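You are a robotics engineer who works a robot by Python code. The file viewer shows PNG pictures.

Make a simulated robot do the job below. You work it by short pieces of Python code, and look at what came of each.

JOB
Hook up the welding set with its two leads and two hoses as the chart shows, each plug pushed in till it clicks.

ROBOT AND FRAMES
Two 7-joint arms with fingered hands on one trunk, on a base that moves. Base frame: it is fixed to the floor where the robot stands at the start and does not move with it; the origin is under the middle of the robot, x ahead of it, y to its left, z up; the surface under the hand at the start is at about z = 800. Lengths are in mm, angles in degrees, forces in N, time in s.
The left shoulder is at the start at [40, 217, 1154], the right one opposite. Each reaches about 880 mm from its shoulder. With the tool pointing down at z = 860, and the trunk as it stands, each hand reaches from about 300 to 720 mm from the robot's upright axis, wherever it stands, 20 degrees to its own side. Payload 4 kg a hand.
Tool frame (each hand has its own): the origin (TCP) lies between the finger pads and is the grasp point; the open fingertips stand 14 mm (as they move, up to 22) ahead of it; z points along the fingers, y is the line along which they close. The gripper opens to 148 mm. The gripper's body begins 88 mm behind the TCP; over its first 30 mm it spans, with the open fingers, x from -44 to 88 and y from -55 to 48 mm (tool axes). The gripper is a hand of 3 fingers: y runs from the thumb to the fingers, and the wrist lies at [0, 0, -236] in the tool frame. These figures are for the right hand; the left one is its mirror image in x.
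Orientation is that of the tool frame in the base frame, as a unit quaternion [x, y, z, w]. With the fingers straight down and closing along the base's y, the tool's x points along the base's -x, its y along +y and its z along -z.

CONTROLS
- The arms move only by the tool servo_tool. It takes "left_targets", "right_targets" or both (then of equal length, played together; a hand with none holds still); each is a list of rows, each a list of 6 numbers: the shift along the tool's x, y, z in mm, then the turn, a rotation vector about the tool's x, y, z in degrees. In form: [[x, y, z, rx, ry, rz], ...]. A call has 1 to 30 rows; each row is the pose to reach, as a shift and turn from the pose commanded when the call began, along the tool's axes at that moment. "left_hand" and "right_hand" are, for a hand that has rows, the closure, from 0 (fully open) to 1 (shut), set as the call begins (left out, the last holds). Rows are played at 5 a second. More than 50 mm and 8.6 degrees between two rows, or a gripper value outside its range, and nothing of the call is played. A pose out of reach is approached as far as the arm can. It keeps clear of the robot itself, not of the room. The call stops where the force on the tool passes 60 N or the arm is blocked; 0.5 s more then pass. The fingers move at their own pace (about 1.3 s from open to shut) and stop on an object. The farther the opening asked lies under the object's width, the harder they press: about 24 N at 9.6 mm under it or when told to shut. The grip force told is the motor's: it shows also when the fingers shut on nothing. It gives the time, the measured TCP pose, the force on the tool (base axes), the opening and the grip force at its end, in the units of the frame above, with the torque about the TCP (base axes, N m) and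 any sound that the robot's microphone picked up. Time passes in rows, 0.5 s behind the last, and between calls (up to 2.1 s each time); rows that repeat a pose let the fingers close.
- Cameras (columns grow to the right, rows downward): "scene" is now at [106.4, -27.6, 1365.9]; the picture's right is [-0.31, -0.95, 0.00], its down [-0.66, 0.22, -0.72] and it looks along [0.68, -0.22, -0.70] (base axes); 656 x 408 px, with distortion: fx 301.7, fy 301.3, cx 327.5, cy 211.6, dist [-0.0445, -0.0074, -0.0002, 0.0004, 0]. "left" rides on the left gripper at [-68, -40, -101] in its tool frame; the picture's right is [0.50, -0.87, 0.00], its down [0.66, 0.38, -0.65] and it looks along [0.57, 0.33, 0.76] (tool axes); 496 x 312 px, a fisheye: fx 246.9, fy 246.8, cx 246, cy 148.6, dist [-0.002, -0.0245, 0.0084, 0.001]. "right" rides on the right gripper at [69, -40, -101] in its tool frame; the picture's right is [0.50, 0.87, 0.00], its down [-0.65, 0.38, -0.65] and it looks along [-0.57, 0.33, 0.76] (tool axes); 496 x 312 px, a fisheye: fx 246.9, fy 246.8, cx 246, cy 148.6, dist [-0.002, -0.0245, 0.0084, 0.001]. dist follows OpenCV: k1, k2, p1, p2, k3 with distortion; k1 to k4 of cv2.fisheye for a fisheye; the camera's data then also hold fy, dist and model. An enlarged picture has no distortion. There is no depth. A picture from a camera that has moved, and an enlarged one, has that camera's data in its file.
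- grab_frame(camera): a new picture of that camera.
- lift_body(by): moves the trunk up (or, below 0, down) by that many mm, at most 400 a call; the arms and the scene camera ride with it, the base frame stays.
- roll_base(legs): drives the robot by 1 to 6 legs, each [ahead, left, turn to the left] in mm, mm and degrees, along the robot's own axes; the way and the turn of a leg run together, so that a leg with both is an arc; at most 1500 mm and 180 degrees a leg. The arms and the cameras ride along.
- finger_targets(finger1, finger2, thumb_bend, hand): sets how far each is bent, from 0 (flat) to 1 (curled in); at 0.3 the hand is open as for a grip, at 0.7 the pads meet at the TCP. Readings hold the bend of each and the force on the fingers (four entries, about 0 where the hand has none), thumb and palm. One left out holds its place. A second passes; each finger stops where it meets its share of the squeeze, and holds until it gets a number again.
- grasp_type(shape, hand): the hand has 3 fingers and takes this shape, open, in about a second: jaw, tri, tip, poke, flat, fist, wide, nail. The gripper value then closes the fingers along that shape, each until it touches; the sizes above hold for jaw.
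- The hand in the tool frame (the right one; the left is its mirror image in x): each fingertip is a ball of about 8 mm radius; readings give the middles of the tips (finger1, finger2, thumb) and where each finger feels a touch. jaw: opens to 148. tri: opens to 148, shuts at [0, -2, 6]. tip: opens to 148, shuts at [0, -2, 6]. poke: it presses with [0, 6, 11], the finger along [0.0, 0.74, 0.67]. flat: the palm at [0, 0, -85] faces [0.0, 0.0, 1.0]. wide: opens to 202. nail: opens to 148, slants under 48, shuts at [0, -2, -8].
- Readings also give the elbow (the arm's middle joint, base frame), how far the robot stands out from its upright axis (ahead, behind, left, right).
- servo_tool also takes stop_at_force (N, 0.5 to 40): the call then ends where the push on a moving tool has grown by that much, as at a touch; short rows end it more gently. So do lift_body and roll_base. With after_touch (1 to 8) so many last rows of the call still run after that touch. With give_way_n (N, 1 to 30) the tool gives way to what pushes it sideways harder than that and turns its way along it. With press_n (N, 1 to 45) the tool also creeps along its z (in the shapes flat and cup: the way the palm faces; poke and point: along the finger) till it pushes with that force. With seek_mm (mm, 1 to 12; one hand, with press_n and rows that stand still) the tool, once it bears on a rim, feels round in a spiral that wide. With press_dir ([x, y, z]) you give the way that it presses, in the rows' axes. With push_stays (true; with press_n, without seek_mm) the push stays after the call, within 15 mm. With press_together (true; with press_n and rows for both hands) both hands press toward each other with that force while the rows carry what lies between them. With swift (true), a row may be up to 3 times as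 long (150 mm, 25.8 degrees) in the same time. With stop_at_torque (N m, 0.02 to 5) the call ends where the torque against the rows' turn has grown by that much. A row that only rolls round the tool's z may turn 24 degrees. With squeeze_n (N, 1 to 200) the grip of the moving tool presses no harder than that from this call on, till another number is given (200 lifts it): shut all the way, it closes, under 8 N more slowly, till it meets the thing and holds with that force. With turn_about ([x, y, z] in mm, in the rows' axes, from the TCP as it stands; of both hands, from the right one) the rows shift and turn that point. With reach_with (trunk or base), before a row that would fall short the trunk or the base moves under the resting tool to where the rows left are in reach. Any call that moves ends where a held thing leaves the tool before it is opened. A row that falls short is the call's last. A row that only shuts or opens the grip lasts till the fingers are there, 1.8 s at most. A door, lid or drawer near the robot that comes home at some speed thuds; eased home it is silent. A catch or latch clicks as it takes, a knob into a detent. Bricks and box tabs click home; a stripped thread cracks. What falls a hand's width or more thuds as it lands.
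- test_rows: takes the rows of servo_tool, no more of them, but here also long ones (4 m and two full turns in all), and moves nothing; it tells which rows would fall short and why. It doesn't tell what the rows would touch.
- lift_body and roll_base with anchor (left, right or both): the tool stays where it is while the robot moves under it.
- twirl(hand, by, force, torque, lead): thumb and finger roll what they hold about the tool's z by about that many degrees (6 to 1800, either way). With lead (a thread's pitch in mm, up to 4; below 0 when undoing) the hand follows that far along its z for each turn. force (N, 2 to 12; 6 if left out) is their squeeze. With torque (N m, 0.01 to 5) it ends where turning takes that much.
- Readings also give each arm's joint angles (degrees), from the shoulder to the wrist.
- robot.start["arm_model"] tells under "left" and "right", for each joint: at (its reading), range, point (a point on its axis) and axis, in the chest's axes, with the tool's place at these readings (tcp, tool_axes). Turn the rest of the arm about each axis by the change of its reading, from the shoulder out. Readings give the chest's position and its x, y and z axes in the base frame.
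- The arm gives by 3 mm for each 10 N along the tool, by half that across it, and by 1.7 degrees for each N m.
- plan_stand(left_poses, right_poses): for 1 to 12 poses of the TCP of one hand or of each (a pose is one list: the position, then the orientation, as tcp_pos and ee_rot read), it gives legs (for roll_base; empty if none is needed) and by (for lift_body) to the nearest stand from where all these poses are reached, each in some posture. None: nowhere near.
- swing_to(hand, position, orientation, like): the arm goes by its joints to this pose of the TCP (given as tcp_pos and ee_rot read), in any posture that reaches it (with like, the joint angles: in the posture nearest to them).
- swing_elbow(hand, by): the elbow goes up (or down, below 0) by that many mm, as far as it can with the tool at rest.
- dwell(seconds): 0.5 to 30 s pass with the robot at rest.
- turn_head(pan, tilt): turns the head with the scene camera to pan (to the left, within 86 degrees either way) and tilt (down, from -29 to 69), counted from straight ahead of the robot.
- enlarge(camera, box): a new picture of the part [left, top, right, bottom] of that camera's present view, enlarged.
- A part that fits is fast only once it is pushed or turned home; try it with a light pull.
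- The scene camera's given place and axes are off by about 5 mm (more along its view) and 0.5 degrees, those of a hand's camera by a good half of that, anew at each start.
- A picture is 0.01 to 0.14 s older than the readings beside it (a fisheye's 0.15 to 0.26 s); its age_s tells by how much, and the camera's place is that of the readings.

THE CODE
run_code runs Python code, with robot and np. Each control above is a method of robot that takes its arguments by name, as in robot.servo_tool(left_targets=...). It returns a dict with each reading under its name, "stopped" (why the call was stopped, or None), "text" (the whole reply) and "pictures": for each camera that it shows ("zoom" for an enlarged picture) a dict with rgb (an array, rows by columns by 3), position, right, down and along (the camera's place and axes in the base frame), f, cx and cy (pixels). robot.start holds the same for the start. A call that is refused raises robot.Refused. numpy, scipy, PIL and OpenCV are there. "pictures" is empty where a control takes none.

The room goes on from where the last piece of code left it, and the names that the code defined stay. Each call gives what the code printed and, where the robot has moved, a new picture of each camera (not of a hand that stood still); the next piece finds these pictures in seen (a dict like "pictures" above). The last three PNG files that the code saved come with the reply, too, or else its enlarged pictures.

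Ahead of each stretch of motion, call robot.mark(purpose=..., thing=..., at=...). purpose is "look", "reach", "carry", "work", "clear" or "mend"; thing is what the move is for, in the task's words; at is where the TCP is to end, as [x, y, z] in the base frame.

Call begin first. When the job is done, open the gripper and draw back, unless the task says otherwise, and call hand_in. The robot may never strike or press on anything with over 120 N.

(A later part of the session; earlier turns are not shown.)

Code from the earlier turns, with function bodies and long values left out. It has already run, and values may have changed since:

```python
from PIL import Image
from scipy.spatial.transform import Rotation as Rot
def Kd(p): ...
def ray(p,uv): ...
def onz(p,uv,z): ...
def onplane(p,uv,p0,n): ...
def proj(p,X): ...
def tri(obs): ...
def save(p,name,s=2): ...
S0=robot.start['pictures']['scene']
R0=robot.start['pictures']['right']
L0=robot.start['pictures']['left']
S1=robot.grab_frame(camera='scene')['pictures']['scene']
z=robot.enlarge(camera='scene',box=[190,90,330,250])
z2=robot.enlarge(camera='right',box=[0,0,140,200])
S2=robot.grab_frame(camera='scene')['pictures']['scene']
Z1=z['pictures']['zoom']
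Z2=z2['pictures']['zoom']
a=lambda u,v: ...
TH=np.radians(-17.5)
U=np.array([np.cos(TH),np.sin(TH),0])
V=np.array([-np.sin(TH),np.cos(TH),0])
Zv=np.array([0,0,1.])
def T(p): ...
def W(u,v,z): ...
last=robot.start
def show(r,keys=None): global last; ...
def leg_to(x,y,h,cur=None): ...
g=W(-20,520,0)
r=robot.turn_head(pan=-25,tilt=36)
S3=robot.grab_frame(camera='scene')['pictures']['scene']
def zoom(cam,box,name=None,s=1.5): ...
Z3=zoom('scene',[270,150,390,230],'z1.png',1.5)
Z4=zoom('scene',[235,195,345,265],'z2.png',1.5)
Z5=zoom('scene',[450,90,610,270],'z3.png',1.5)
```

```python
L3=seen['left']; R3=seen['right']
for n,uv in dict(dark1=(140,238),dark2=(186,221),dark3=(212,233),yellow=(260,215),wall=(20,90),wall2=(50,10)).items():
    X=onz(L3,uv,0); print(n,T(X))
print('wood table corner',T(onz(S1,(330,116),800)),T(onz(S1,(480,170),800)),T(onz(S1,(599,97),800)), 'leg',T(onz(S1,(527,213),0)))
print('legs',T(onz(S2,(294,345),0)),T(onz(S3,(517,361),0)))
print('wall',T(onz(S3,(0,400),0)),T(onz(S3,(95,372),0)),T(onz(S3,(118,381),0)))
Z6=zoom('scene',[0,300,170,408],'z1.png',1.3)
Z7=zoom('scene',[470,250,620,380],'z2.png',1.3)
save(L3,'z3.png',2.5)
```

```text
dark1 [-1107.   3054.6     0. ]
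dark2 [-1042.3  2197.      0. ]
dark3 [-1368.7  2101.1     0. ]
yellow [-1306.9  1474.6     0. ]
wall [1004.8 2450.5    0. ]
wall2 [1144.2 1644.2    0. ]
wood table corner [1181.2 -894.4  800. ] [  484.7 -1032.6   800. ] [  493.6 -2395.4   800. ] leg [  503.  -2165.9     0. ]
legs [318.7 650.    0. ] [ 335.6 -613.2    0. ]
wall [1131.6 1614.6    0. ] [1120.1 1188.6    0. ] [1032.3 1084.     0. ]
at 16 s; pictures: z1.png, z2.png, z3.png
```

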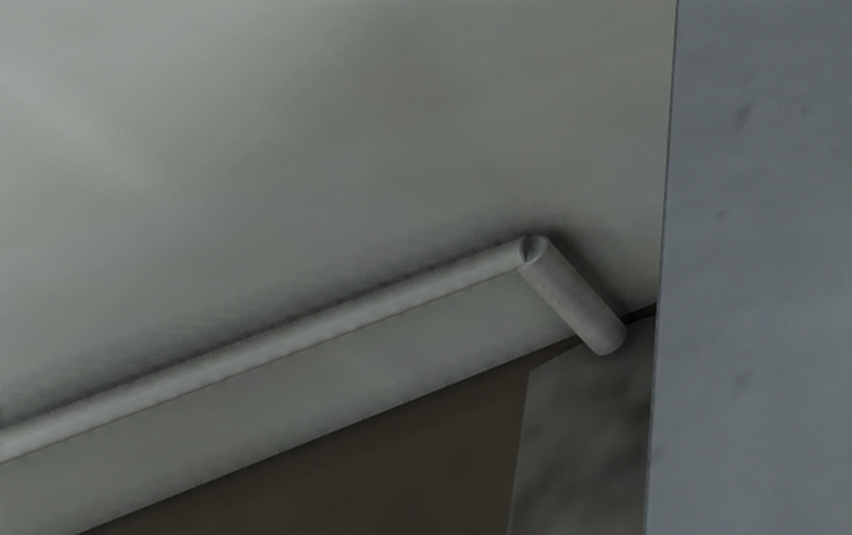

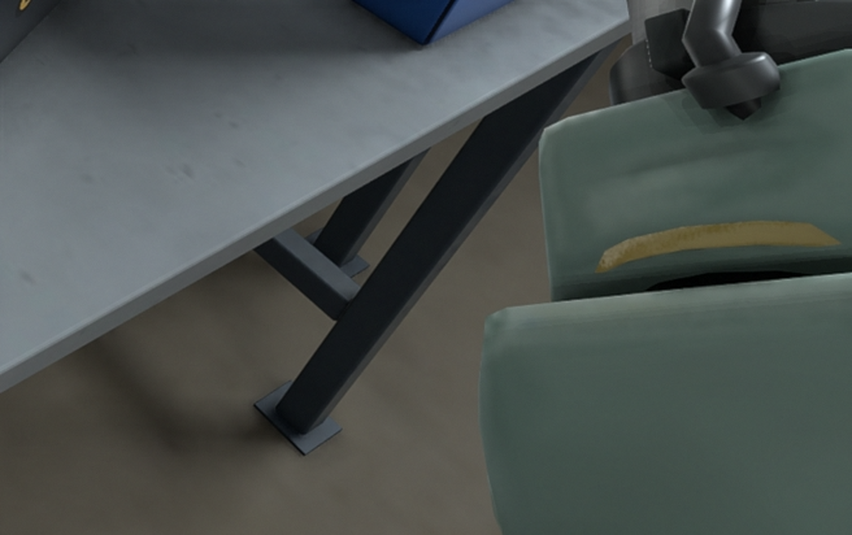

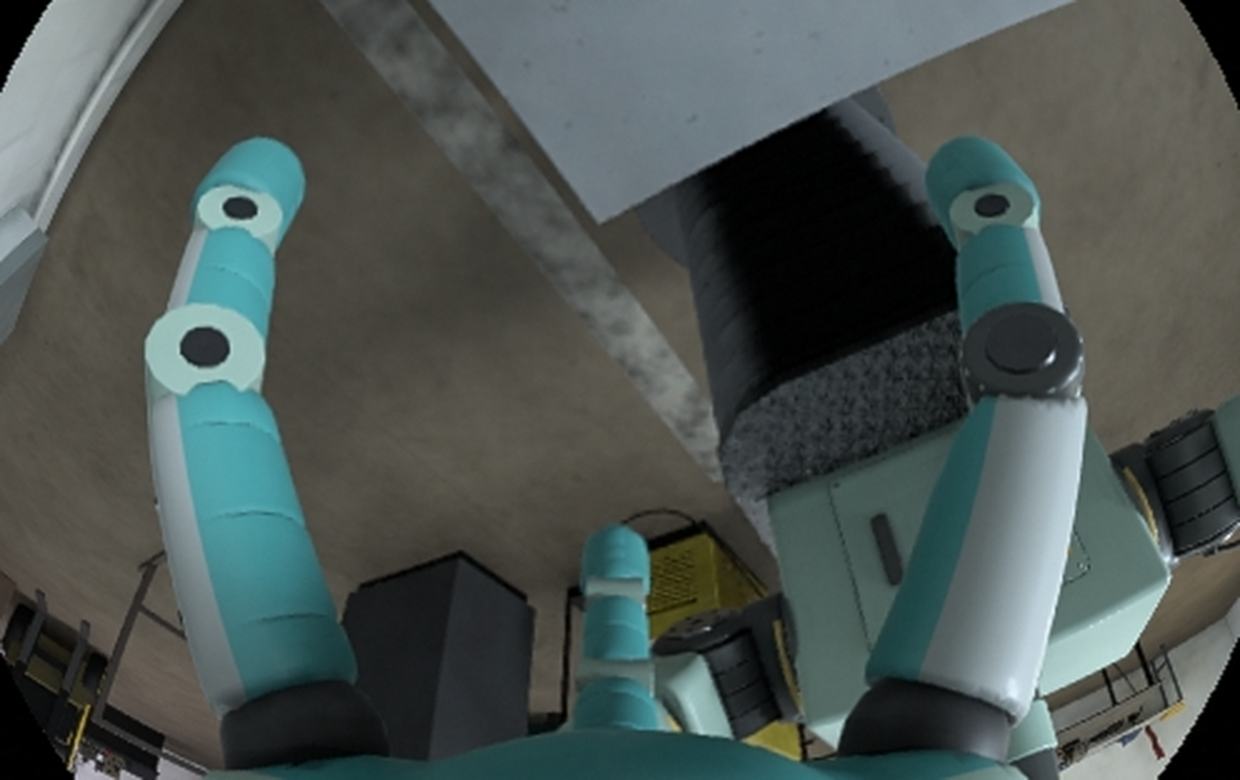

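```python
def legs_via(pts):
    cur=list(last['robot x, y, heading']); L=[]
    for (u,v,h) in pts:
        g=W(u,v,0); L.append(leg_to(g[0],g[1],h-17.5,cur)); cur=[g[0],g[1],h-17.5]
    return L
def where(r=None):
    r=r or last; x,y,h=r['robot x, y, heading']; return T([x,y,0])[:2],h+17.5
L=legs_via([(0,1080,-35),(620,1060,-90)]); print(L)
robot.mark(purpose='look',thing='red water hose and yellow work lead',at=list(W(700,615,1241)))
r=robot.roll_base(legs=L); show(r); print(where())
r=robot.turn_head(pan=5,tilt=32); show(r)
S4=robot.grab_frame(camera='scene')['pictures']['scene']; save(S4,'s4.png',2)
```

```text
[[-156.0935128089411, 537.7944939771569, -34.5], [316.018742108219, 562.0439330527921, -55.0]]
{'time_s': 23.6, 'stopped': None, 'robot x, y, heading': [913.4, 829.4, -109.1], 'left_tcp_pos': [846.9, 384.7, 1242.6], 'left_contact_force': [0.3, -0.7, -0.6], 'left_grip_width': 147.8, 'right_tcp_pos': [514.7, 494.8, 1142.7], 'right_contact_force': [0.3, -0.3, 0.1], 'right_grip_width': 147.7}
   > cut short: leg 2
(array([ 621.7, 1065.7]), -91.6)
{'time_s': 25.0, 'stopped': None, 'robot x, y, heading': [913.4, 829.5, -109.1], 'left_tcp_pos': [847.1, 382.7, 1240.7], 'left_contact_force': [-0.1, -0.4, -0.9], 'left_grip_width': 147.8, 'right_tcp_pos': [513.9, 496.1, 1144.5], 'right_contact_force': [-0.5, -0.7, 0.1], 'right_grip_width': 147.7}
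at 25 s; pictures: scene, right, left, s4.png
```

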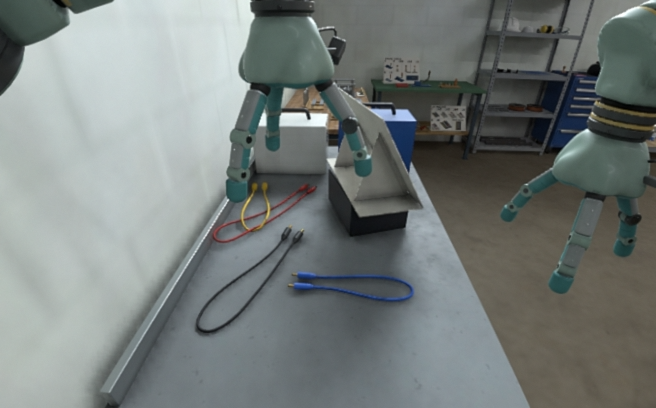

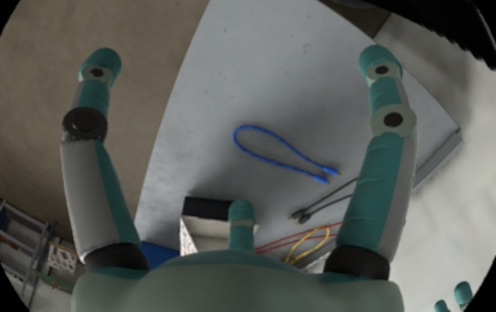

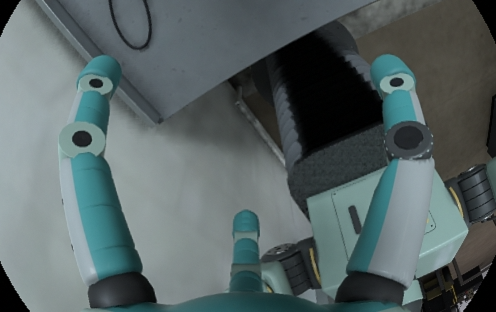

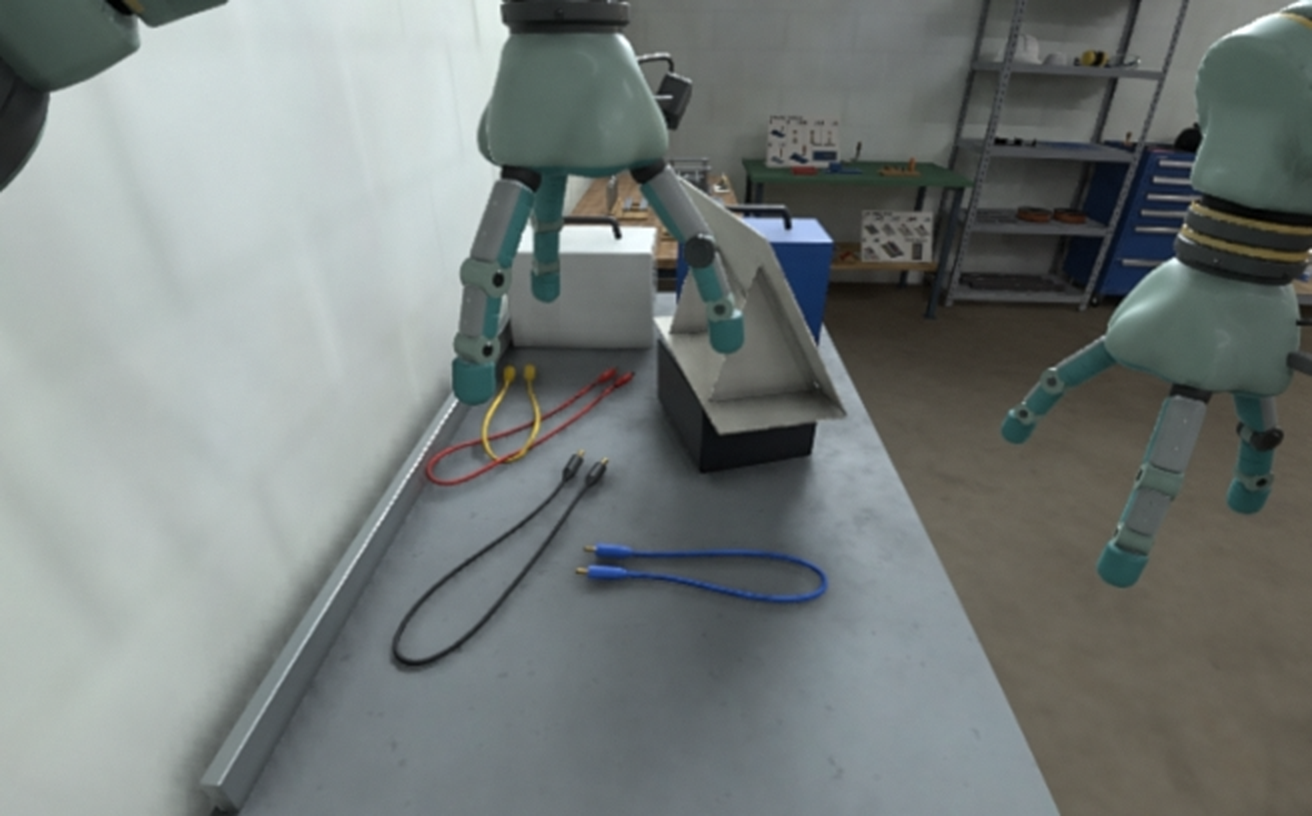

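```python
print(r['text'])
Z8=zoom('scene',[215,120,315,200],'z1.png',1.6)
Z9=zoom('scene',[290,90,430,200],'z2.png',1.6)
Z10=zoom('scene',[200,170,330,260],'z3.png',1.6)
```

```text
time_s: 25.0
left_tcp_pos: [847.1, 382.7, 1240.7]
left_ee_rot: [0.814, 0.581, 0.001, 0.0]
left_contact_force: [-0.1, -0.4, -0.9]
left_torque: [0.02, -0.02, 0.0]
left_grip_width: 147.8
left_grip_force: 0.1
left_shape: jaw
left_bend: [0.3, 0.3, 0.3]
left_finger forces: [0.1, 0.0, 0.0, 0.1, 0.0, 0.0]
left_fingertips: [[-70.3, 41.2, 6.4], [70.9, 41.4, 6.5], [0.5, -82.6, 6.0]]
left_joint angles: [133.3, 19.4, -97.1, 80.6, -98.2, 130.7, -74.0]
left_elbow: [1108.7, 448.3, 1394.2]
right_tcp_pos: [513.9, 496.1, 1144.5]
right_ee_rot: [0.814, 0.581, 0.001, 0.001]
right_contact_force: [-0.5, -0.7, 0.1]
right_torque: [0.0, 0.02, 0.01]
right_grip_width: 147.7
right_grip_force: 0.0
right_shape: jaw
right_bend: [0.3, 0.3, 0.3]
right_finger forces: [0.0, 0.1, 0.0, 0.0, 0.0, 0.1]
right_fingertips: [[71.5, 40.6, 6.2], [-70.9, 41.0, 6.5], [-0.5, -81.9, 5.1]]
right_joint angles: [119.5, 48.1, -89.9, 99.9, -118.2, 137.5, 93.4]
right_elbow: [383.1, 729.5, 1288.3]
trunk travel left (down, up): [-325.0, 181.0]
robot x, y, heading: [913.4, 829.5, -109.1]
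stands out: [540.0, 276.0, 379.0, 537.0]
chest position: [911.8, 826.2, 1153.5]
chest axes: [[-0.3265, -0.9452, -0.0043], [0.9452, -0.3265, 0.0009], [-0.0023, -0.0037, 1.0]]
head pan, tilt: [4.9, 32.0]
at 25 s; pictures: z1.png, z2.png, z3.png
```

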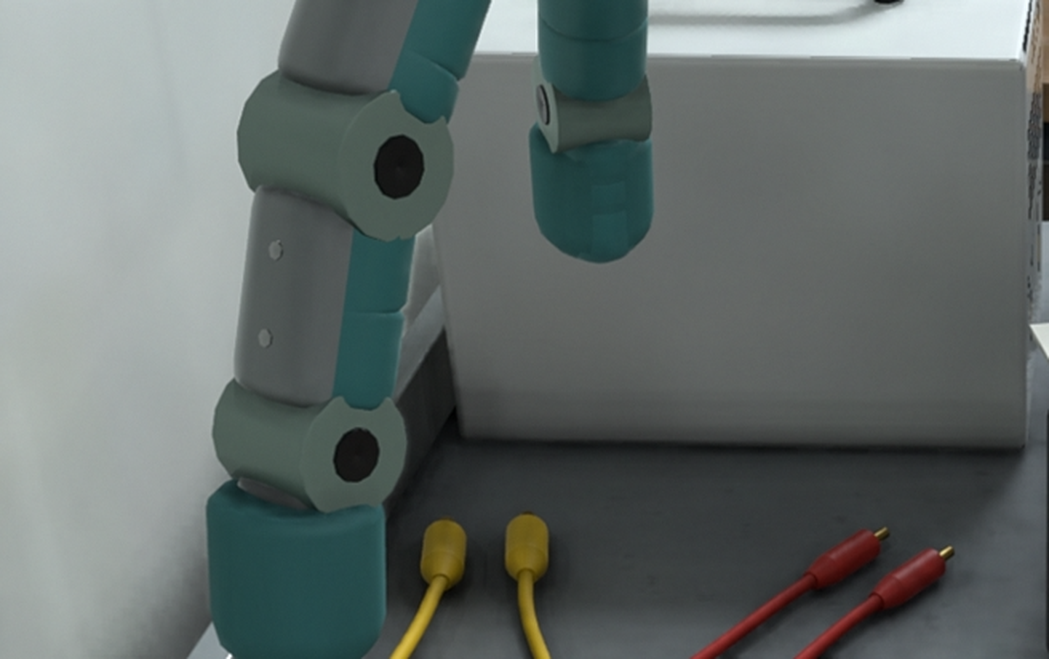

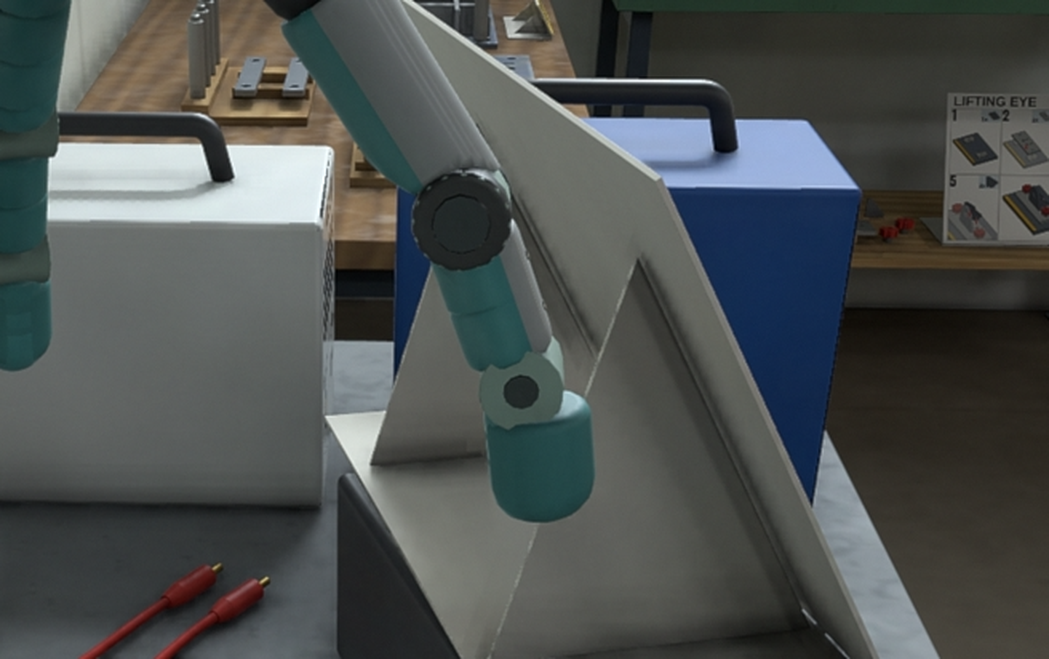

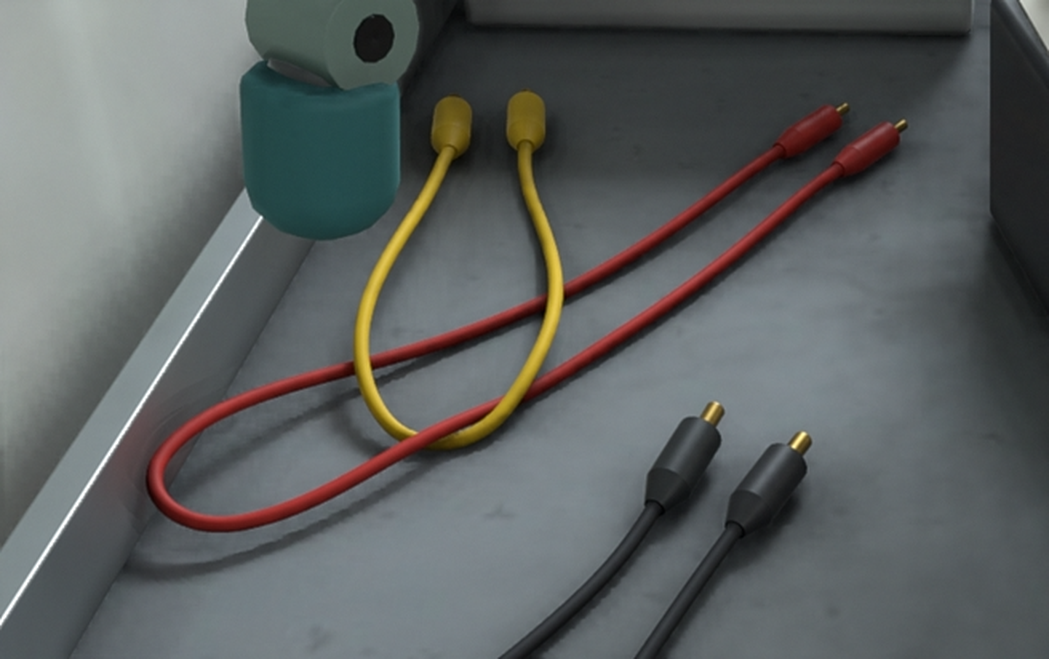

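```python
def sc(s): return lambda u,v:((u+0.5)/s-0.5,(v+0.5)/s-0.5)
a15=sc(1.5); a16=sc(1.6); a2=sc(2)
def tt(n,obs):
    X,e=tri(obs); print(n,T(X),e); return X
tt('blk tip1',[(Z3,a15(506,449)),(Z10,a16(716,407))])
tt('blk tip2',[(Z3,a15(517,521)),(Z10,a16(804,437))])
tt('blk back1',[(Z3,a15(351,486)),(Z10,a16(654,506))])
tt('blk back2',[(Z3,a15(354,542)),(Z10,a16(735,528))])
tt('blue tip1',[(Z4,a15(183,382)),(S4,a2(577,571))])
tt('blue tip2',[(Z4,a15(318,355)),(S4,a2(585,549))])
tt('tb FL',[(S3,(416,292)),(S4,a2(811,455)),(S0,(276,302))])
tt('tb BL',[(S3,(354,251)),(S4,a2(701,472))])
tt('chart BL',[(S3,a2(793,547)),(S4,a2(846,415)),(S0,(221,277))])
tt('chart baseBL',[(Z3,a15(507,597)),(S4,a2(720,433))])
tt('chart TL',[(S0,(169,90)),(Z9,a16(661,179)),(S2,a2(1043,222))])
tt('cooler FL bot',[(Z8,a16(1022,447)),(Z1,a(443,426))])
tt('cooler FL top',[(Z8,a16(1022,63)),(Z1,a(412,204))])
tt('cooler FR top',[(Z9,a16(333,148)),(Z1,a(638,127))])
print('cooler BL bot',T(onz(Z8,a16(464,437),800)))
tt('inv FL top',[(Z9,a16(860,191)),(S0,(555,254)),(S1,a2(714,443))])
tt('inv BR top',[(Z1,a(658,125)),(Z5,a15(470,131))])
tt('inv BL top',[(Z1,a(431,199)),(Z5,a15(325,167))])
print('inv FR top',T(onz(Z9,a16(808,121),1052)))
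for n,uv in dict(y1=(452,125),y2=(527,120),r1tip=(848,105),r2tip=(906,122),r1b=(780,150),r2b=(838,168)).items(): print(n,T(onz(Z10,a16(*uv),812)))
# curves by epipolar matching
def curve(p,pts,f,n=400):
    from scipy.interpolate import splprep,splev
    pts=np.array([f(*q) for q in pts]); tck,_=splprep(pts.T,s=0,k=3); return np.array(splev(np.linspace(0,1,n),tck)).T
redA=curve(Z3,[(790,312),(650,303),(520,284),(400,250),(300,221),(220,211),(160,223),(135,260),(160,295),(230,314),(350,326),(470,351),(600,359),(775,366)],a15)
redB=[(600,270),(500,320),(400,353),(300,380),(220,412),(170,450),(156,480),(175,512),(230,522),(300,501),(370,467),(430,435),(500,405),(570,370),(650,317)]
yelA=curve(Z3,[(752,153),(620,172),(500,198),(410,238),(360,282),(347,315),(362,342),(400,350),(470,333),(560,308),(650,280),(720,250),(772,220)],a15)
yelB=[(415,220),(375,280),(362,335),(372,390),(400,430),(445,442),(490,425),(525,380),(550,325),(555,270),(540,215)]
for nm,A,B in [('red',redA,redB),('yel',yelA,yelB)]:
    for q in B:
        res=[tri([(Z3,u),(Z10,a16(*q))]) for u in A]
        e=np.array([np.linalg.norm(np.cross(x[0]-ray(Z10,a16(*q))[0],ray(Z10,a16(*q))[1])) for x in res])
        idx=[i for i in range(1,len(e)-1) if e[i]<=e[i-1] and e[i]<=e[i+1] and e[i]<4]
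        print(nm,q,[T(res[i][0]) for i in idx])
```

```text
blk tip1 [796.5 141.2 815.6] [1.8, 1.8]
blk tip2 [754.4 156.8 811.9] [1.9, 1.9]
blk back1 [813.8 204.  805.6] [1.1, 1.1]
blk back2 [776.1 218.7 807.1] [1.5, 1.5]
blue tip1 [761.5 401.8 812.2] [2.3, 2.3]
blue tip2 [758.2 358.2 809.6] [2.7, 2.7]
tb FL [418.3 107.4 804.9] [3.9, 6.0, 3.4]
tb BL [601.2 170.  805.8] [3.2, 3.2]
chart BL [399.7 189.2 928.8] [4.7, 5.3, 4.8]
chart baseBL [580.2 248.2 931.9] [2.8, 2.8]
chart TL [ 538.9  230.  1194.1] [1.5, 3.0, 1.5]
cooler FL bot [ 711.1 -293.1  803.8] [4.5, 4.5]
cooler FL top [ 709.5 -299.  1016.8] [3.9, 3.9]
cooler FR top [ 711.7 -505.  1018.5] [4.0, 4.0]
cooler BL bot [1022.8 -288.1  800. ]
inv FL top [ 342.6 -296.2 1051.7] [9.5, 5.0, 4.5]
inv BR top [ 651.3 -479.4 1051.2] [2.1, 2.1]
inv BL top [ 655.2 -291.5 1047.1] [3.6, 3.6]
inv FR top [ 346.3 -456.5 1052. ]
y1 [ 990.  -127.8  812. ]
y2 [ 949.1 -136.3  812. ]
r1tip [ 769.6 -165.   812. ]
r2tip [ 734.5 -145.9  812. ]
r1b [ 801.1 -108.7  812. ]
r2b [766.7 -89.9 812. ]
red (600, 270) [array([871.2,  33.9, 818.7]), array([823.2, 213. , 929.4])]
red (500, 320) [array([908.2,  87.2, 822.9]), array([855.8, 246.7, 926. ])]
red (400, 353) [array([971.7,  55.6, 780.2]), array([905.6, 226.4, 895.4])]
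red (300, 380) [array([1079.1,  -63.5,  678.2]), array([1005.1,  101.8,  793.5]), array([966.1, 189.1, 854.4])]
red (220, 412) [array([1133.1,  -68.6,  650.1]), array([1076.6,   45. ,  732.1]), array([1006.8,  185.1,  833.1])]
red (170, 450) [array([1021.9,  207. ,  827.7])]
red (156, 480) [array([1025.3,  218.4,  819.9]), array([1260.6, -212.5,  487.3])]
red (175, 512) [array([1014.8,  228.9,  811.4]), array([1156.7,  -34.2,  602. ])]
red (230, 522) [array([995. , 222.2, 801.7]), array([1013.4,  186.1,  772.7])]
red (300, 501) [array([963. , 220.2, 813.2])]
red (370, 467) [array([918.7, 246.1, 851.9]), array([934.9, 207.3, 822.7])]
red (430, 435) [array([885.3, 262.5, 881.5]), array([912. , 191.6, 829.4])]
red (500, 405) [array([852. , 272.8, 904.2]), array([878. , 195. , 848.8])]
red (570, 370) [array([819.8, 283.6, 928.7]), array([863.2, 134.9, 827.1])]
red (650, 317) [array([785.5, 292.4, 958.9]), array([837.5,  78.6, 820.7])]
yel (415, 220) [array([971.7,   4.6, 827.3])]
yel (375, 280) [array([976.8,  58.4, 824.2]), array([1045. , -114.8,  715.4])]
yel (362, 335) [array([971.2, 100.4, 819.7]), array([1036.5,  -60.3,  712.8])]
yel (372, 390) [array([957.3, 134.8, 812.5]), array([1002.4,   23.8,  734.2])]
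yel (400, 430) [array([940.7, 151.8, 802.3]), array([963.7,  93.3, 759.7])]
yel (445, 442) [array([923.3, 145. , 792.6])]
yel (490, 425) [array([897.2, 155.8, 811. ])]
yel (525, 380) [array([870.4, 180. , 852.2]), array([888. , 124.6, 813.7])]
yel (550, 325) [array([857.5, 175.8, 878. ]), array([885.4,  82.7, 817.1])]
yel (555, 270) [array([859.7, 150.9, 890.3]), array([897.4,  22.2, 810.8])]
yel (540, 215) [array([879.4,  96.4, 885.9]), array([921.2, -44. , 804. ])]
at 25 s; pictures: none, as the robot has not moved
```

```python
for zc in [850,900,950,1000,1050]:
    print(zc,[tuple(onz(S0,q,zc)[:2].round()) for q in [(185,407),(290,372),(343,356),(385,357),(420,378),(445,407)]])
    print('   ',[tuple(onz(S2,q,zc)[:2].round()) for q in [(255,407),(295,372),(335,364),(370,372),(420,407)]])
print('L0',[ (zc,onz(L0,(288,170),zc).round(),onz(L0,(330,142),zc).round(),onz(L0,(381,126),zc).round()) for zc in (900,950,1000)])
print('base plate',onz(L0,(251,68),150),onz(L0,(275,106),150),onz(L0,(357,55),150))
print('brace',T(onplane(S2,(305,309),W(0,650,0),V)),T(onplane(Z7,sc(1.3)(345,305),W(0,-613,0),V)))
AM=robot.start['arm_model']
def chestT(r=None):
    r=r or last; M=np.eye(4); M[:3,:3]=np.array(r['chest axes']).T; M[:3,3]=r['chest position']; return M
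def fk(hand,q,C=None,pts=False):
    m=AM[hand]; M=np.eye(4) if C is None else C.copy(); P=[]
    for i in range(7):
        ax=np.array(m['axis'][i]);ax=ax/np.linalg.norm(ax);p=np.array(m['point'][i])
        P.append(M[:3,:3]@p+M[:3,3])
        Rm=Rot.from_rotvec(ax*np.radians(q[i]-m['at'][i])).as_matrix()
        A=np.eye(4);A[:3,:3]=Rm;A[:3,3]=p-Rm@p; M=M@A
    E=np.eye(4);E[:3,:3]=Rot.from_matrix(np.array(m['tool_axes']).T).as_matrix();E[:3,3]=m['tcp']
    M=M@E
    return (M,np.array(P)) if pts else M
for h in ['left','right']:
    M,P=fk(h,last[h+'_joint angles'],chestT(),True); print(h,M[:3,3],last[h+'_tcp_pos'],P[3],last[h+'_elbow']); print(np.linalg.norm(np.diff(P,axis=0),axis=1))
    print(Rot.from_matrix(M[:3,:3]).as_quat().round(3).tolist(),last[h+'_ee_rot'])
```

```text
850 [(np.float64(276.0), np.float64(142.0)), (np.float64(279.0), np.float64(-21.0)), (np.float64(276.0), np.float64(-110.0)), (np.float64(253.0), np.float64(-176.0)), (np.float64(205.0), np.float64(-214.0)), (np.float64(156.0), np.float64(-229.0))]
    [(np.float64(140.0), np.float64(216.0)), (np.float64(215.0), np.float64(199.0)), (np.float64(264.0), np.float64(153.0)), (np.float64(285.0), np.float64(99.0)), (np.float64(283.0), np.float64(11.0))]
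900 [(np.float64(260.0), np.float64(125.0)), (np.float64(262.0), np.float64(-22.0)), (np.float64(260.0), np.float64(-102.0)), (np.float64(239.0), np.float64(-161.0)), (np.float64(196.0), np.float64(-196.0)), (np.float64(151.0), np.float64(-210.0))]
    [(np.float64(136.0), np.float64(199.0)), (np.float64(204.0), np.float64(184.0)), (np.float64(247.0), np.float64(143.0)), (np.float64(267.0), np.float64(94.0)), (np.float64(265.0), np.float64(14.0))]
950 [(np.float64(243.0), np.float64(109.0)), (np.float64(246.0), np.float64(-22.0)), (np.float64(243.0), np.float64(-94.0)), (np.float64(225.0), np.float64(-147.0)), (np.float64(186.0), np.float64(-178.0)), (np.float64(147.0), np.float64(-190.0))]
    [(np.float64(132.0), np.float64(183.0)), (np.float64(192.0), np.float64(170.0)), (np.float64(231.0), np.float64(133.0)), (np.float64(249.0), np.float64(89.0)), (np.float64(247.0), np.float64(18.0))]
1000 [(np.float64(227.0), np.float64(93.0)), (np.float64(229.0), np.float64(-23.0)), (np.float64(227.0), np.float64(-86.0)), (np.float64(210.0), np.float64(-133.0)), (np.float64(177.0), np.float64(-160.0)), (np.float64(142.0), np.float64(-171.0))]
    [(np.float64(128.0), np.float64(167.0)), (np.float64(181.0), np.float64(155.0)), (np.float64(215.0), np.float64(122.0)), (np.float64(231.0), np.float64(84.0)), (np.float64(229.0), np.float64(21.0))]
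1050 [(np.float64(211.0), np.float64(76.0)), (np.float64(212.0), np.float64(-24.0)), (np.float64(211.0), np.float64(-78.0)), (np.float64(196.0), np.float64(-118.0)), (np.float64(167.0), np.float64(-142.0)), (np.float64(137.0), np.float64(-151.0))]
    [(np.float64(123.0), np.float64(151.0)), (np.float64(170.0), np.float64(141.0)), (np.float64(199.0), np.float64(112.0)), (np.float64(213.0), np.float64(79.0)), (np.float64(211.0), np.float64(25.0))]
L0 [(900, array([ 64., 176., 900.]), array([ 99.,  47., 900.]), array([ 80., -89., 900.])), (950, array([114., 161., 950.]), array([146.,  47., 950.]), array([129., -74., 950.])), (1000, array([ 165.,  145., 1000.]), array([ 193.,   46., 1000.]), array([ 178.,  -59., 1000.]))]
base plate [ 80.8 262.6 150. ] [-186.8  258.2  150. ] [-106.  -279.1  150. ]
brace [395.5 650.  237.6] [ 368.3 -613.   219.9]
left [ 849.   387.8 1244.1] [847.1, 382.7, 1240.7] [1109.1  445.3 1394.6] [1108.7, 448.3, 1394.2]
[ 70.1 109.6 257.4  93.8 188.9  55. ]
[0.815, 0.58, -0.001, 0.001] [0.814, 0.581, 0.001, 0.0]
right [ 516.7  500.  1146.5] [513.9, 496.1, 1144.5] [ 383.   726.6 1285.5] [383.1, 729.5, 1288.3]
[ 70.2 109.6 257.4  93.8 189.   55. ]
[0.814, 0.581, -0.001, 0.002] [0.814, 0.581, 0.001, 0.001]
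at 25 s; pictures: none, as the robot has not moved
```

```python
from scipy.optimize import least_squares
CAL={'scene':np.zeros(6),'left':np.zeros(6),'right':np.zeros(6)}
def frame(p): 
    B=np.array([p['right'],p['down'],p['along']]).T
    return Rot.from_matrix(B).as_matrix()
def tag(p,cam,parent=None):
    p['cam']=cam; p['B']=frame(parent if parent is not None else p); return p
def cc(p,cal=None):
    c=(cal or CAL)[p['cam']]; B=p['B']; Rw=Rot.from_rotvec(B@np.radians(c[3:])).as_matrix(); F=Rw@frame(p)
    q=dict(p); q['position']=np.array(p['position'])+B@c[:3]; q['right'],q['down'],q['along']=F.T; return q
for p in (S0,S1,S2,S3,S4): tag(p,'scene')
for p,pp in [(Z1,S1),(Z3,S3),(Z4,S3),(Z5,S3),(Z6,S3),(Z7,S3),(Z8,S4),(Z9,S4),(Z10,S4)]: tag(p,'scene',pp)
R4=seen['right'];L4=seen['left']
for p in (R0,R3,R4): tag(p,'right')
for p in (L0,L3,L4): tag(p,'left')
tag(Z2,'right',R0)
def grab(cam):
    return tag(robot.grab_frame(camera=cam)['pictures'][cam],cam)
def zoom(cam,box,name=None,s=1.5):
    par=grab(cam)
    p=tag(robot.enlarge(camera=cam,box=[float(b) for b in box])['pictures']['zoom'],cam,par)
    if name: save(p,name,s)
    return p
Z11=zoom('scene',[275,225,365,305],'z1.png',1.5)
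Z12=zoom('scene',[335,175,435,245],'z2.png',1.5)
def crop(p,box,s):
    im=Image.fromarray(p['rgb']).crop(box); return im.resize((int(im.width*s),int(im.height*s)),Image.BICUBIC)
crop(S0,(210,200,460,320),5).save('z3.png')
```

```text
at 25 s; pictures: z1.png, z2.png, z3.png
```

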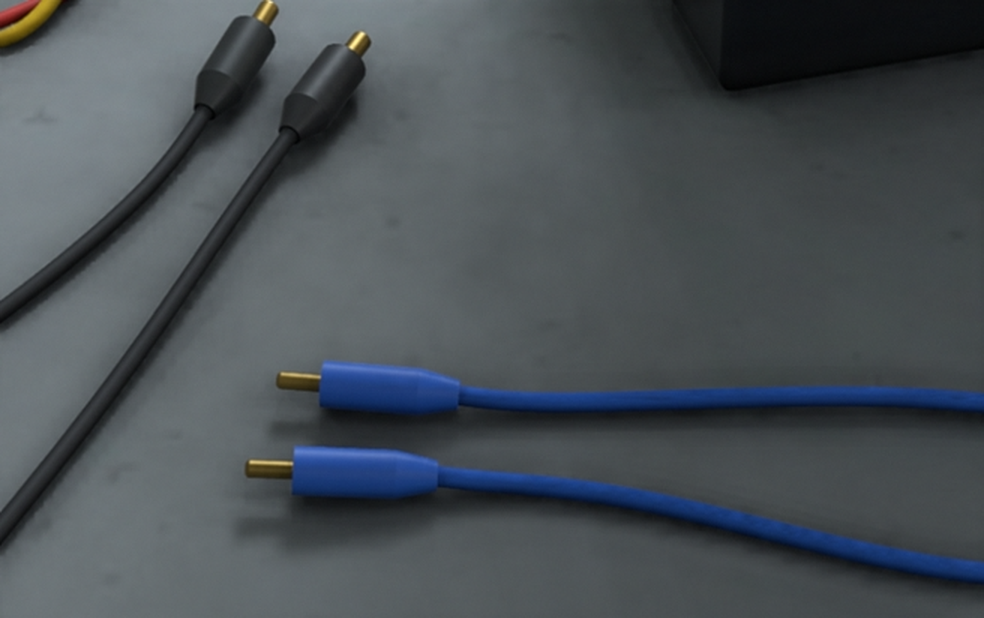

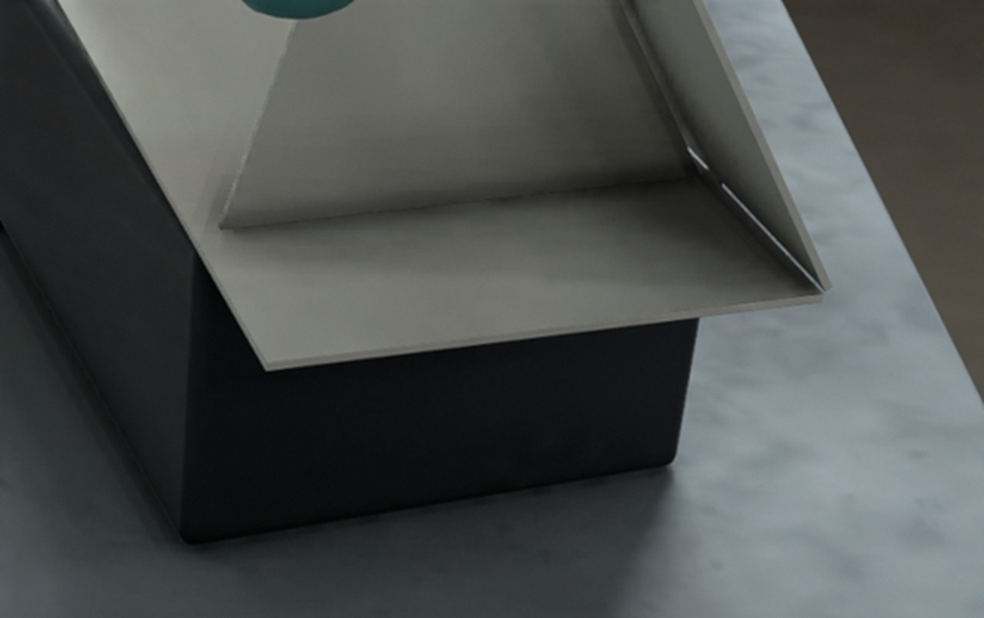

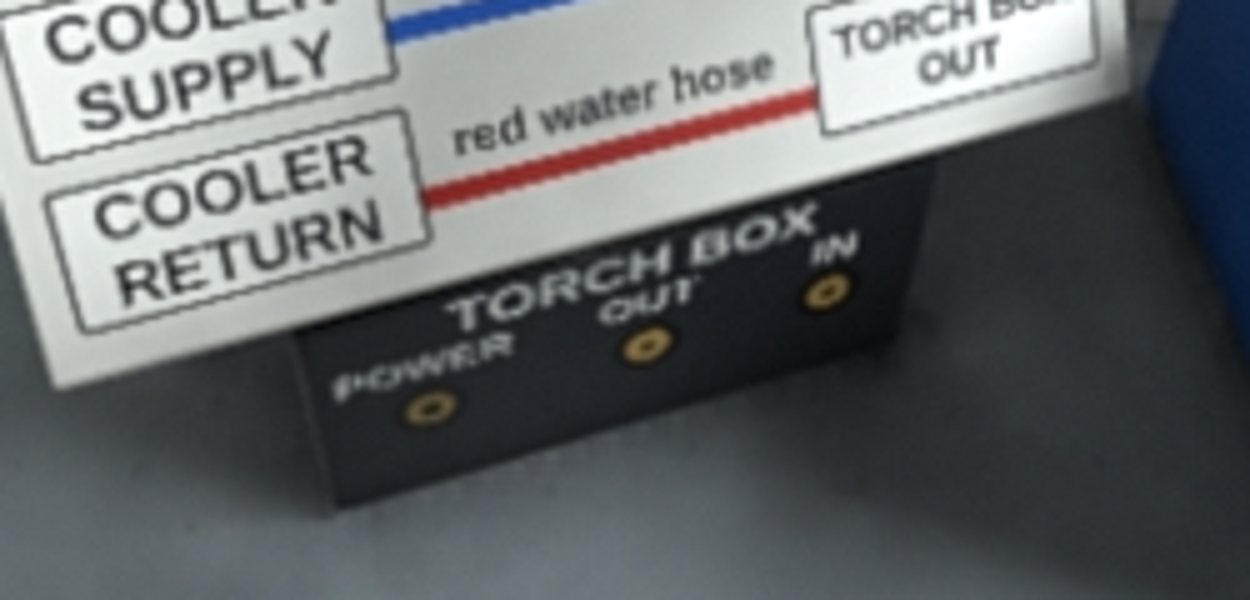

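```python
c5=lambda u,v:((u+.5)/5-.5+210,(v+.5)/5-.5+200)
PTS={
'blk tip1':[(Z3,a15(506,449)),(Z10,a16(716,407)),(Z4,a15(861,116))],
'blk tip2':[(Z3,a15(517,521)),(Z10,a16(804,437)),(Z4,a15(873,198)),(Z11,a15(363,37))],
'blk back1':[(Z3,a15(351,486)),(Z11,a15(204,108)),(Z4,a15(684,156))],
'blk back2':[(Z3,a15(354,542)),(Z11,a15(290,132)),(Z4,a15(689,220))],
'blue tip1':[(Z4,a15(183,383)),(Z11,a15(246,469))],
'blue tip2':[(Z4,a15(318,356)),(Z11,a15(277,381))],
'blue back1':[(Z4,a15(257,513)),(Z11,a15(439,474))],
'blue back2':[(Z4,a15(378,483)),(Z11,a15(460,394))],
'tb FL':[(S3,a2(833,584)),(Z12,a15(674,464)),(S0,c5(338,508))],
'tb BL':[(S3,a2(709,502)),(Z12,a15(186,545))],
'chart BL':[(Z5,a15(33,617)),(Z12,a15(831,288)),(S0,c5(56,389)),(S2,a2(884,588))],
'chart baseBL':[(Z3,a15(507,596)),(Z12,a15(267,365)),(Z4,a15(862,284))],
'chart TL':[(S0,a2(338,180)),(Z9,a16(661,179)),(S2,a2(1043,222))],
'chart BR':[(Z1,a(442,476)),(Z5,a15(351,367)),(S0,c5(1132,95))],
'chart TR':[(Z5,a15(269,4)),(S1,a2(385,165))][:1],
'cooler FL top':[(Z8,a16(1022,61)),(Z1,a(412,204))],
'cooler FR top':[(Z9,a16(333,148)),(Z1,a(638,127)),(Z5,a15(420,139))],
'inv FL top':[(Z9,a16(860,191)),(S0,a2(1108,509)),(Z1,a(750,443))],
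'inv BR top':[(Z1,a(658,125)),(Z5,a15(470,131))],
'inv BL top':[(Z1,a(431,199)),(Z5,a15(325,167))],
'inv FL bot':[(Z5,a15(552,581)),(S0,a2(976,669)),(S1,a2(697,614))],
'POWER':[(S0,c5(431,408)),(Z5,a15(143,603)),(S1,a2(298,734)),(S2,a2(1005,705))],
'OUT':[(S0,c5(647,346)),(Z5,a15(205,543)),(S1,a2(386,653)),(S2,a2(1118,763))],
'IN':[(S0,c5(827,292)),(Z5,a15(253,495)),(S1,a2(452,592))],
'MINUS':[(S0,a2(1042,642)),(Z5,a15(620,518)),(S1,a2(733,567))],
'PLUS':[(S0,a2(1155,635)),(Z5,a15(697,478))],
}
PTS={k:v for k,v in PTS.items() if len(v)>1}
def tric(obs,cal=None): return tri([(cc(p,cal),uv) for p,uv in obs])
def resid(x,cams=('scene',)):
    cal=dict(CAL)
    for i,c in enumerate(cams): cal[c]=x[6*i:6*i+6]
    out=[]
    for k,obs in PTS.items():
        O=[(cc(p,cal),uv) for p,uv in obs]; X,_=tri(O)
        for p,uv in O:
            o,v=ray(p,uv); d=X-o; out+=list(np.cross(d/np.linalg.norm(d),v)/0.0015)
    for i,c in enumerate(cams): out+=list(x[6*i:6*i+6]/(np.array([4,4,6,.5,.5,.5])*(1 if c=='scene' else .6)))
    return np.array(out)
sol=least_squares(resid,np.zeros(6),loss='soft_l1'); CAL['scene']=sol.x; print(sol.x.round(2).tolist(),sol.cost,0.5*np.sum(resid(np.zeros(6))**2))
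P3={}
for k,obs in PTS.items():
    X,e=tric(obs); P3[k]=X; print(k,T(X),e)
```

```text
[0.68, 1.94, 0.99, 0.28, -0.57, -0.45] 45.37158826905233 345.3788153941023
blk tip1 [803.1 147.3 819.2] [0.3, 0.5, 0.2]
blk tip2 [760.9 162.4 815.6] [0.5, 0.5, 0.4, 0.5]
blk back1 [818.9 210.6 810.1] [1.4, 1.8, 0.5]
blk back2 [781.3 224.4 811.2] [1.1, 1.3, 0.2]
blue tip1 [765.8 407.  813.7] [0.1, 0.1]
blue tip2 [763.  363.3 811.7] [0.1, 0.1]
blue back1 [702.  400.2 809. ] [0.1, 0.1]
blue back2 [698.9 362.7 809.4] [0.2, 0.2]
tb FL [423.8 108.2 806.5] [2.9, 2.5, 0.6]
tb BL [608.9 172.4 806. ] [2.4, 2.4]
chart BL [402.2 189.2 928.6] [7.1, 3.1, 2.8, 4.0]
chart baseBL [587.3 250.5 933.2] [0.1, 0.3, 0.1]
chart TL [ 545.6  238.1 1193.4] [1.2, 2.0, 1.1]
chart BR [ 528.6 -209.7  937.5] [2.4, 4.8, 2.5]
cooler FL top [ 721.9 -296.2 1018.1] [0.8, 0.8]
cooler FR top [ 727.5 -504.6 1019. ] [0.6, 0.4, 1.0]
inv FL top [ 352.  -298.3 1049. ] [0.4, 1.2, 0.9]
inv BR top [ 666.9 -479.9 1049.6] [0.2, 0.2]
inv BL top [ 666.7 -288.4 1046.1] [1.3, 1.3]
inv FL bot [ 353.5 -299.   804.2] [0.8, 1.2, 1.7]
POWER [435.7  67.5 860.6] [0.6, 0.6, 0.5, 0.5]
OUT [465.2 -17.5 860.7] [0.6, 0.6, 0.6, 0.5]
IN [491.7 -93.  861.4] [0.7, 0.3, 0.5]
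MINUS [ 350.3 -338.5  860.1] [1.1, 0.4, 0.7]
PLUS [ 354.9 -449.9  859.4] [0.1, 0.1]
at 25 s; pictures: none, as the robot has not moved
```

```python
PTS['chart BL']=PTS['chart BL'][1:]
sol=least_squares(resid,CAL['scene'],loss='soft_l1'); CAL['scene']=sol.x; print(sol.x.round(2).tolist(),sol.cost)
cZ3,cZ10=cc(Z3),cc(Z10)
for nm,A,B in [('red',redA,redB),('yel',yelA,yelB)]:
    for q in B:
        o,v=ray(cZ10,a16(*q))
        res=[tri([(cZ3,u),(cZ10,a16(*q))]) for u in A]
        e=np.array([np.linalg.norm(np.cross(x[0]-o,v)) for x in res])
        idx=[i for i in range(1,len(e)-1) if e[i]<=e[i-1] and e[i]<=e[i+1] and e[i]<4 and 780<res[i][0][2]<860]
        print(nm,q,[T(res[i][0]) for i in idx])
print('table corner BL',T(onz(cc(S4),a2(232,812),800)), 'rail top',T(onz(cc(S4),a2(222,790),845)))
print('table edge left',T(onz(cc(S3),a2(254,815),800)),T(onz(cc(S3),a2(266,438),800)))
print('table edge front',T(onz(cc(S3),a2(680,815),800)),T(onz(cc(S3),a2(1195,518),800)),T(onz(cc(S4),a2(1059,815),800)))
print('right end',T(onz(cc(Z9),a16(365,341),800)))
print('wall/skirting',T(onz(cc(Z6),sc(1.3)(608,352),0)),T(onz(cc(Z6),sc(1.3)(80,533),0)))
```

```text
[0.15, 4.49, 2.55, 0.33, -0.49, -0.45] 28.719217657817147
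red (600, 270) [array([887.4,   8.4, 803.2])]
red (500, 320) [array([928.9,  50.8, 797.7]), array([897.5, 143.8, 857.9])]
red (400, 353) [array([952.6, 126.6, 826.5])]
red (300, 380) [array([987.6, 159.4, 831.5])]
red (220, 412) [array([1021.5,  172.1,  821.6])]
red (170, 450) [array([1028. ,  210.6,  827.8])]
red (156, 480) [array([1029.8,  224.5,  822.2])]
red (175, 512) [array([1017.4,  238. ,  816.1])]
red (230, 522) [array([994.7, 237.3, 811.2])]
red (300, 501) [array([958.7, 245. , 830.4]), array([978.8, 202.5, 797.1])]
red (370, 467) [array([948.4, 193.1, 810.3])]
red (430, 435) [array([927.3, 171.7, 813.4])]
red (500, 405) [array([904.6, 139.1, 808.3])]
red (570, 370) [array([880.5, 103.8, 805.3])]
red (650, 317) [array([849.9,  63.3, 811. ])]
yel (415, 220) [array([981.9,   3.8, 825.9])]
yel (375, 280) [array([985.5,  59.8, 824. ])]
yel (362, 335) [array([978.5, 104. , 820.8])]
yel (372, 390) [array([963.3, 140.4, 814.9])]
yel (400, 430) [array([945.3, 160.1, 807. ])]
yel (445, 442) [array([924.9, 161.1, 802.2]), array([931.8, 142.9, 788.9])]
yel (490, 425) [array([899.4, 171.2, 819.9]), array([905.5, 153.8, 807.3])]
yel (525, 380) [array([875.7, 186.7, 855.4]), array([896.1, 124.4, 812.7])]
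yel (550, 325) [array([894.7,  80.6, 815.4])]
yel (555, 270) [array([906.5,  22.7, 810.7])]
yel (540, 215) [array([930.5, -41.6, 805.2])]
table corner BL [1030.5  721.9  800. ] rail top [1019.6  723.1  845. ]
table edge left [426.7 722.5 800. ] [1035.6  740.   800. ]
table edge front [279.2 379.9 800. ] [ 298.  -429.8  800. ] [276.9 669.7 800. ]
right end [ 706.4 -666.4  800. ]
wall/skirting [1026.6 1098.    -0. ] [1049.8 1540.6    0. ]
at 25 s; pictures: none, as the robot has not moved
```

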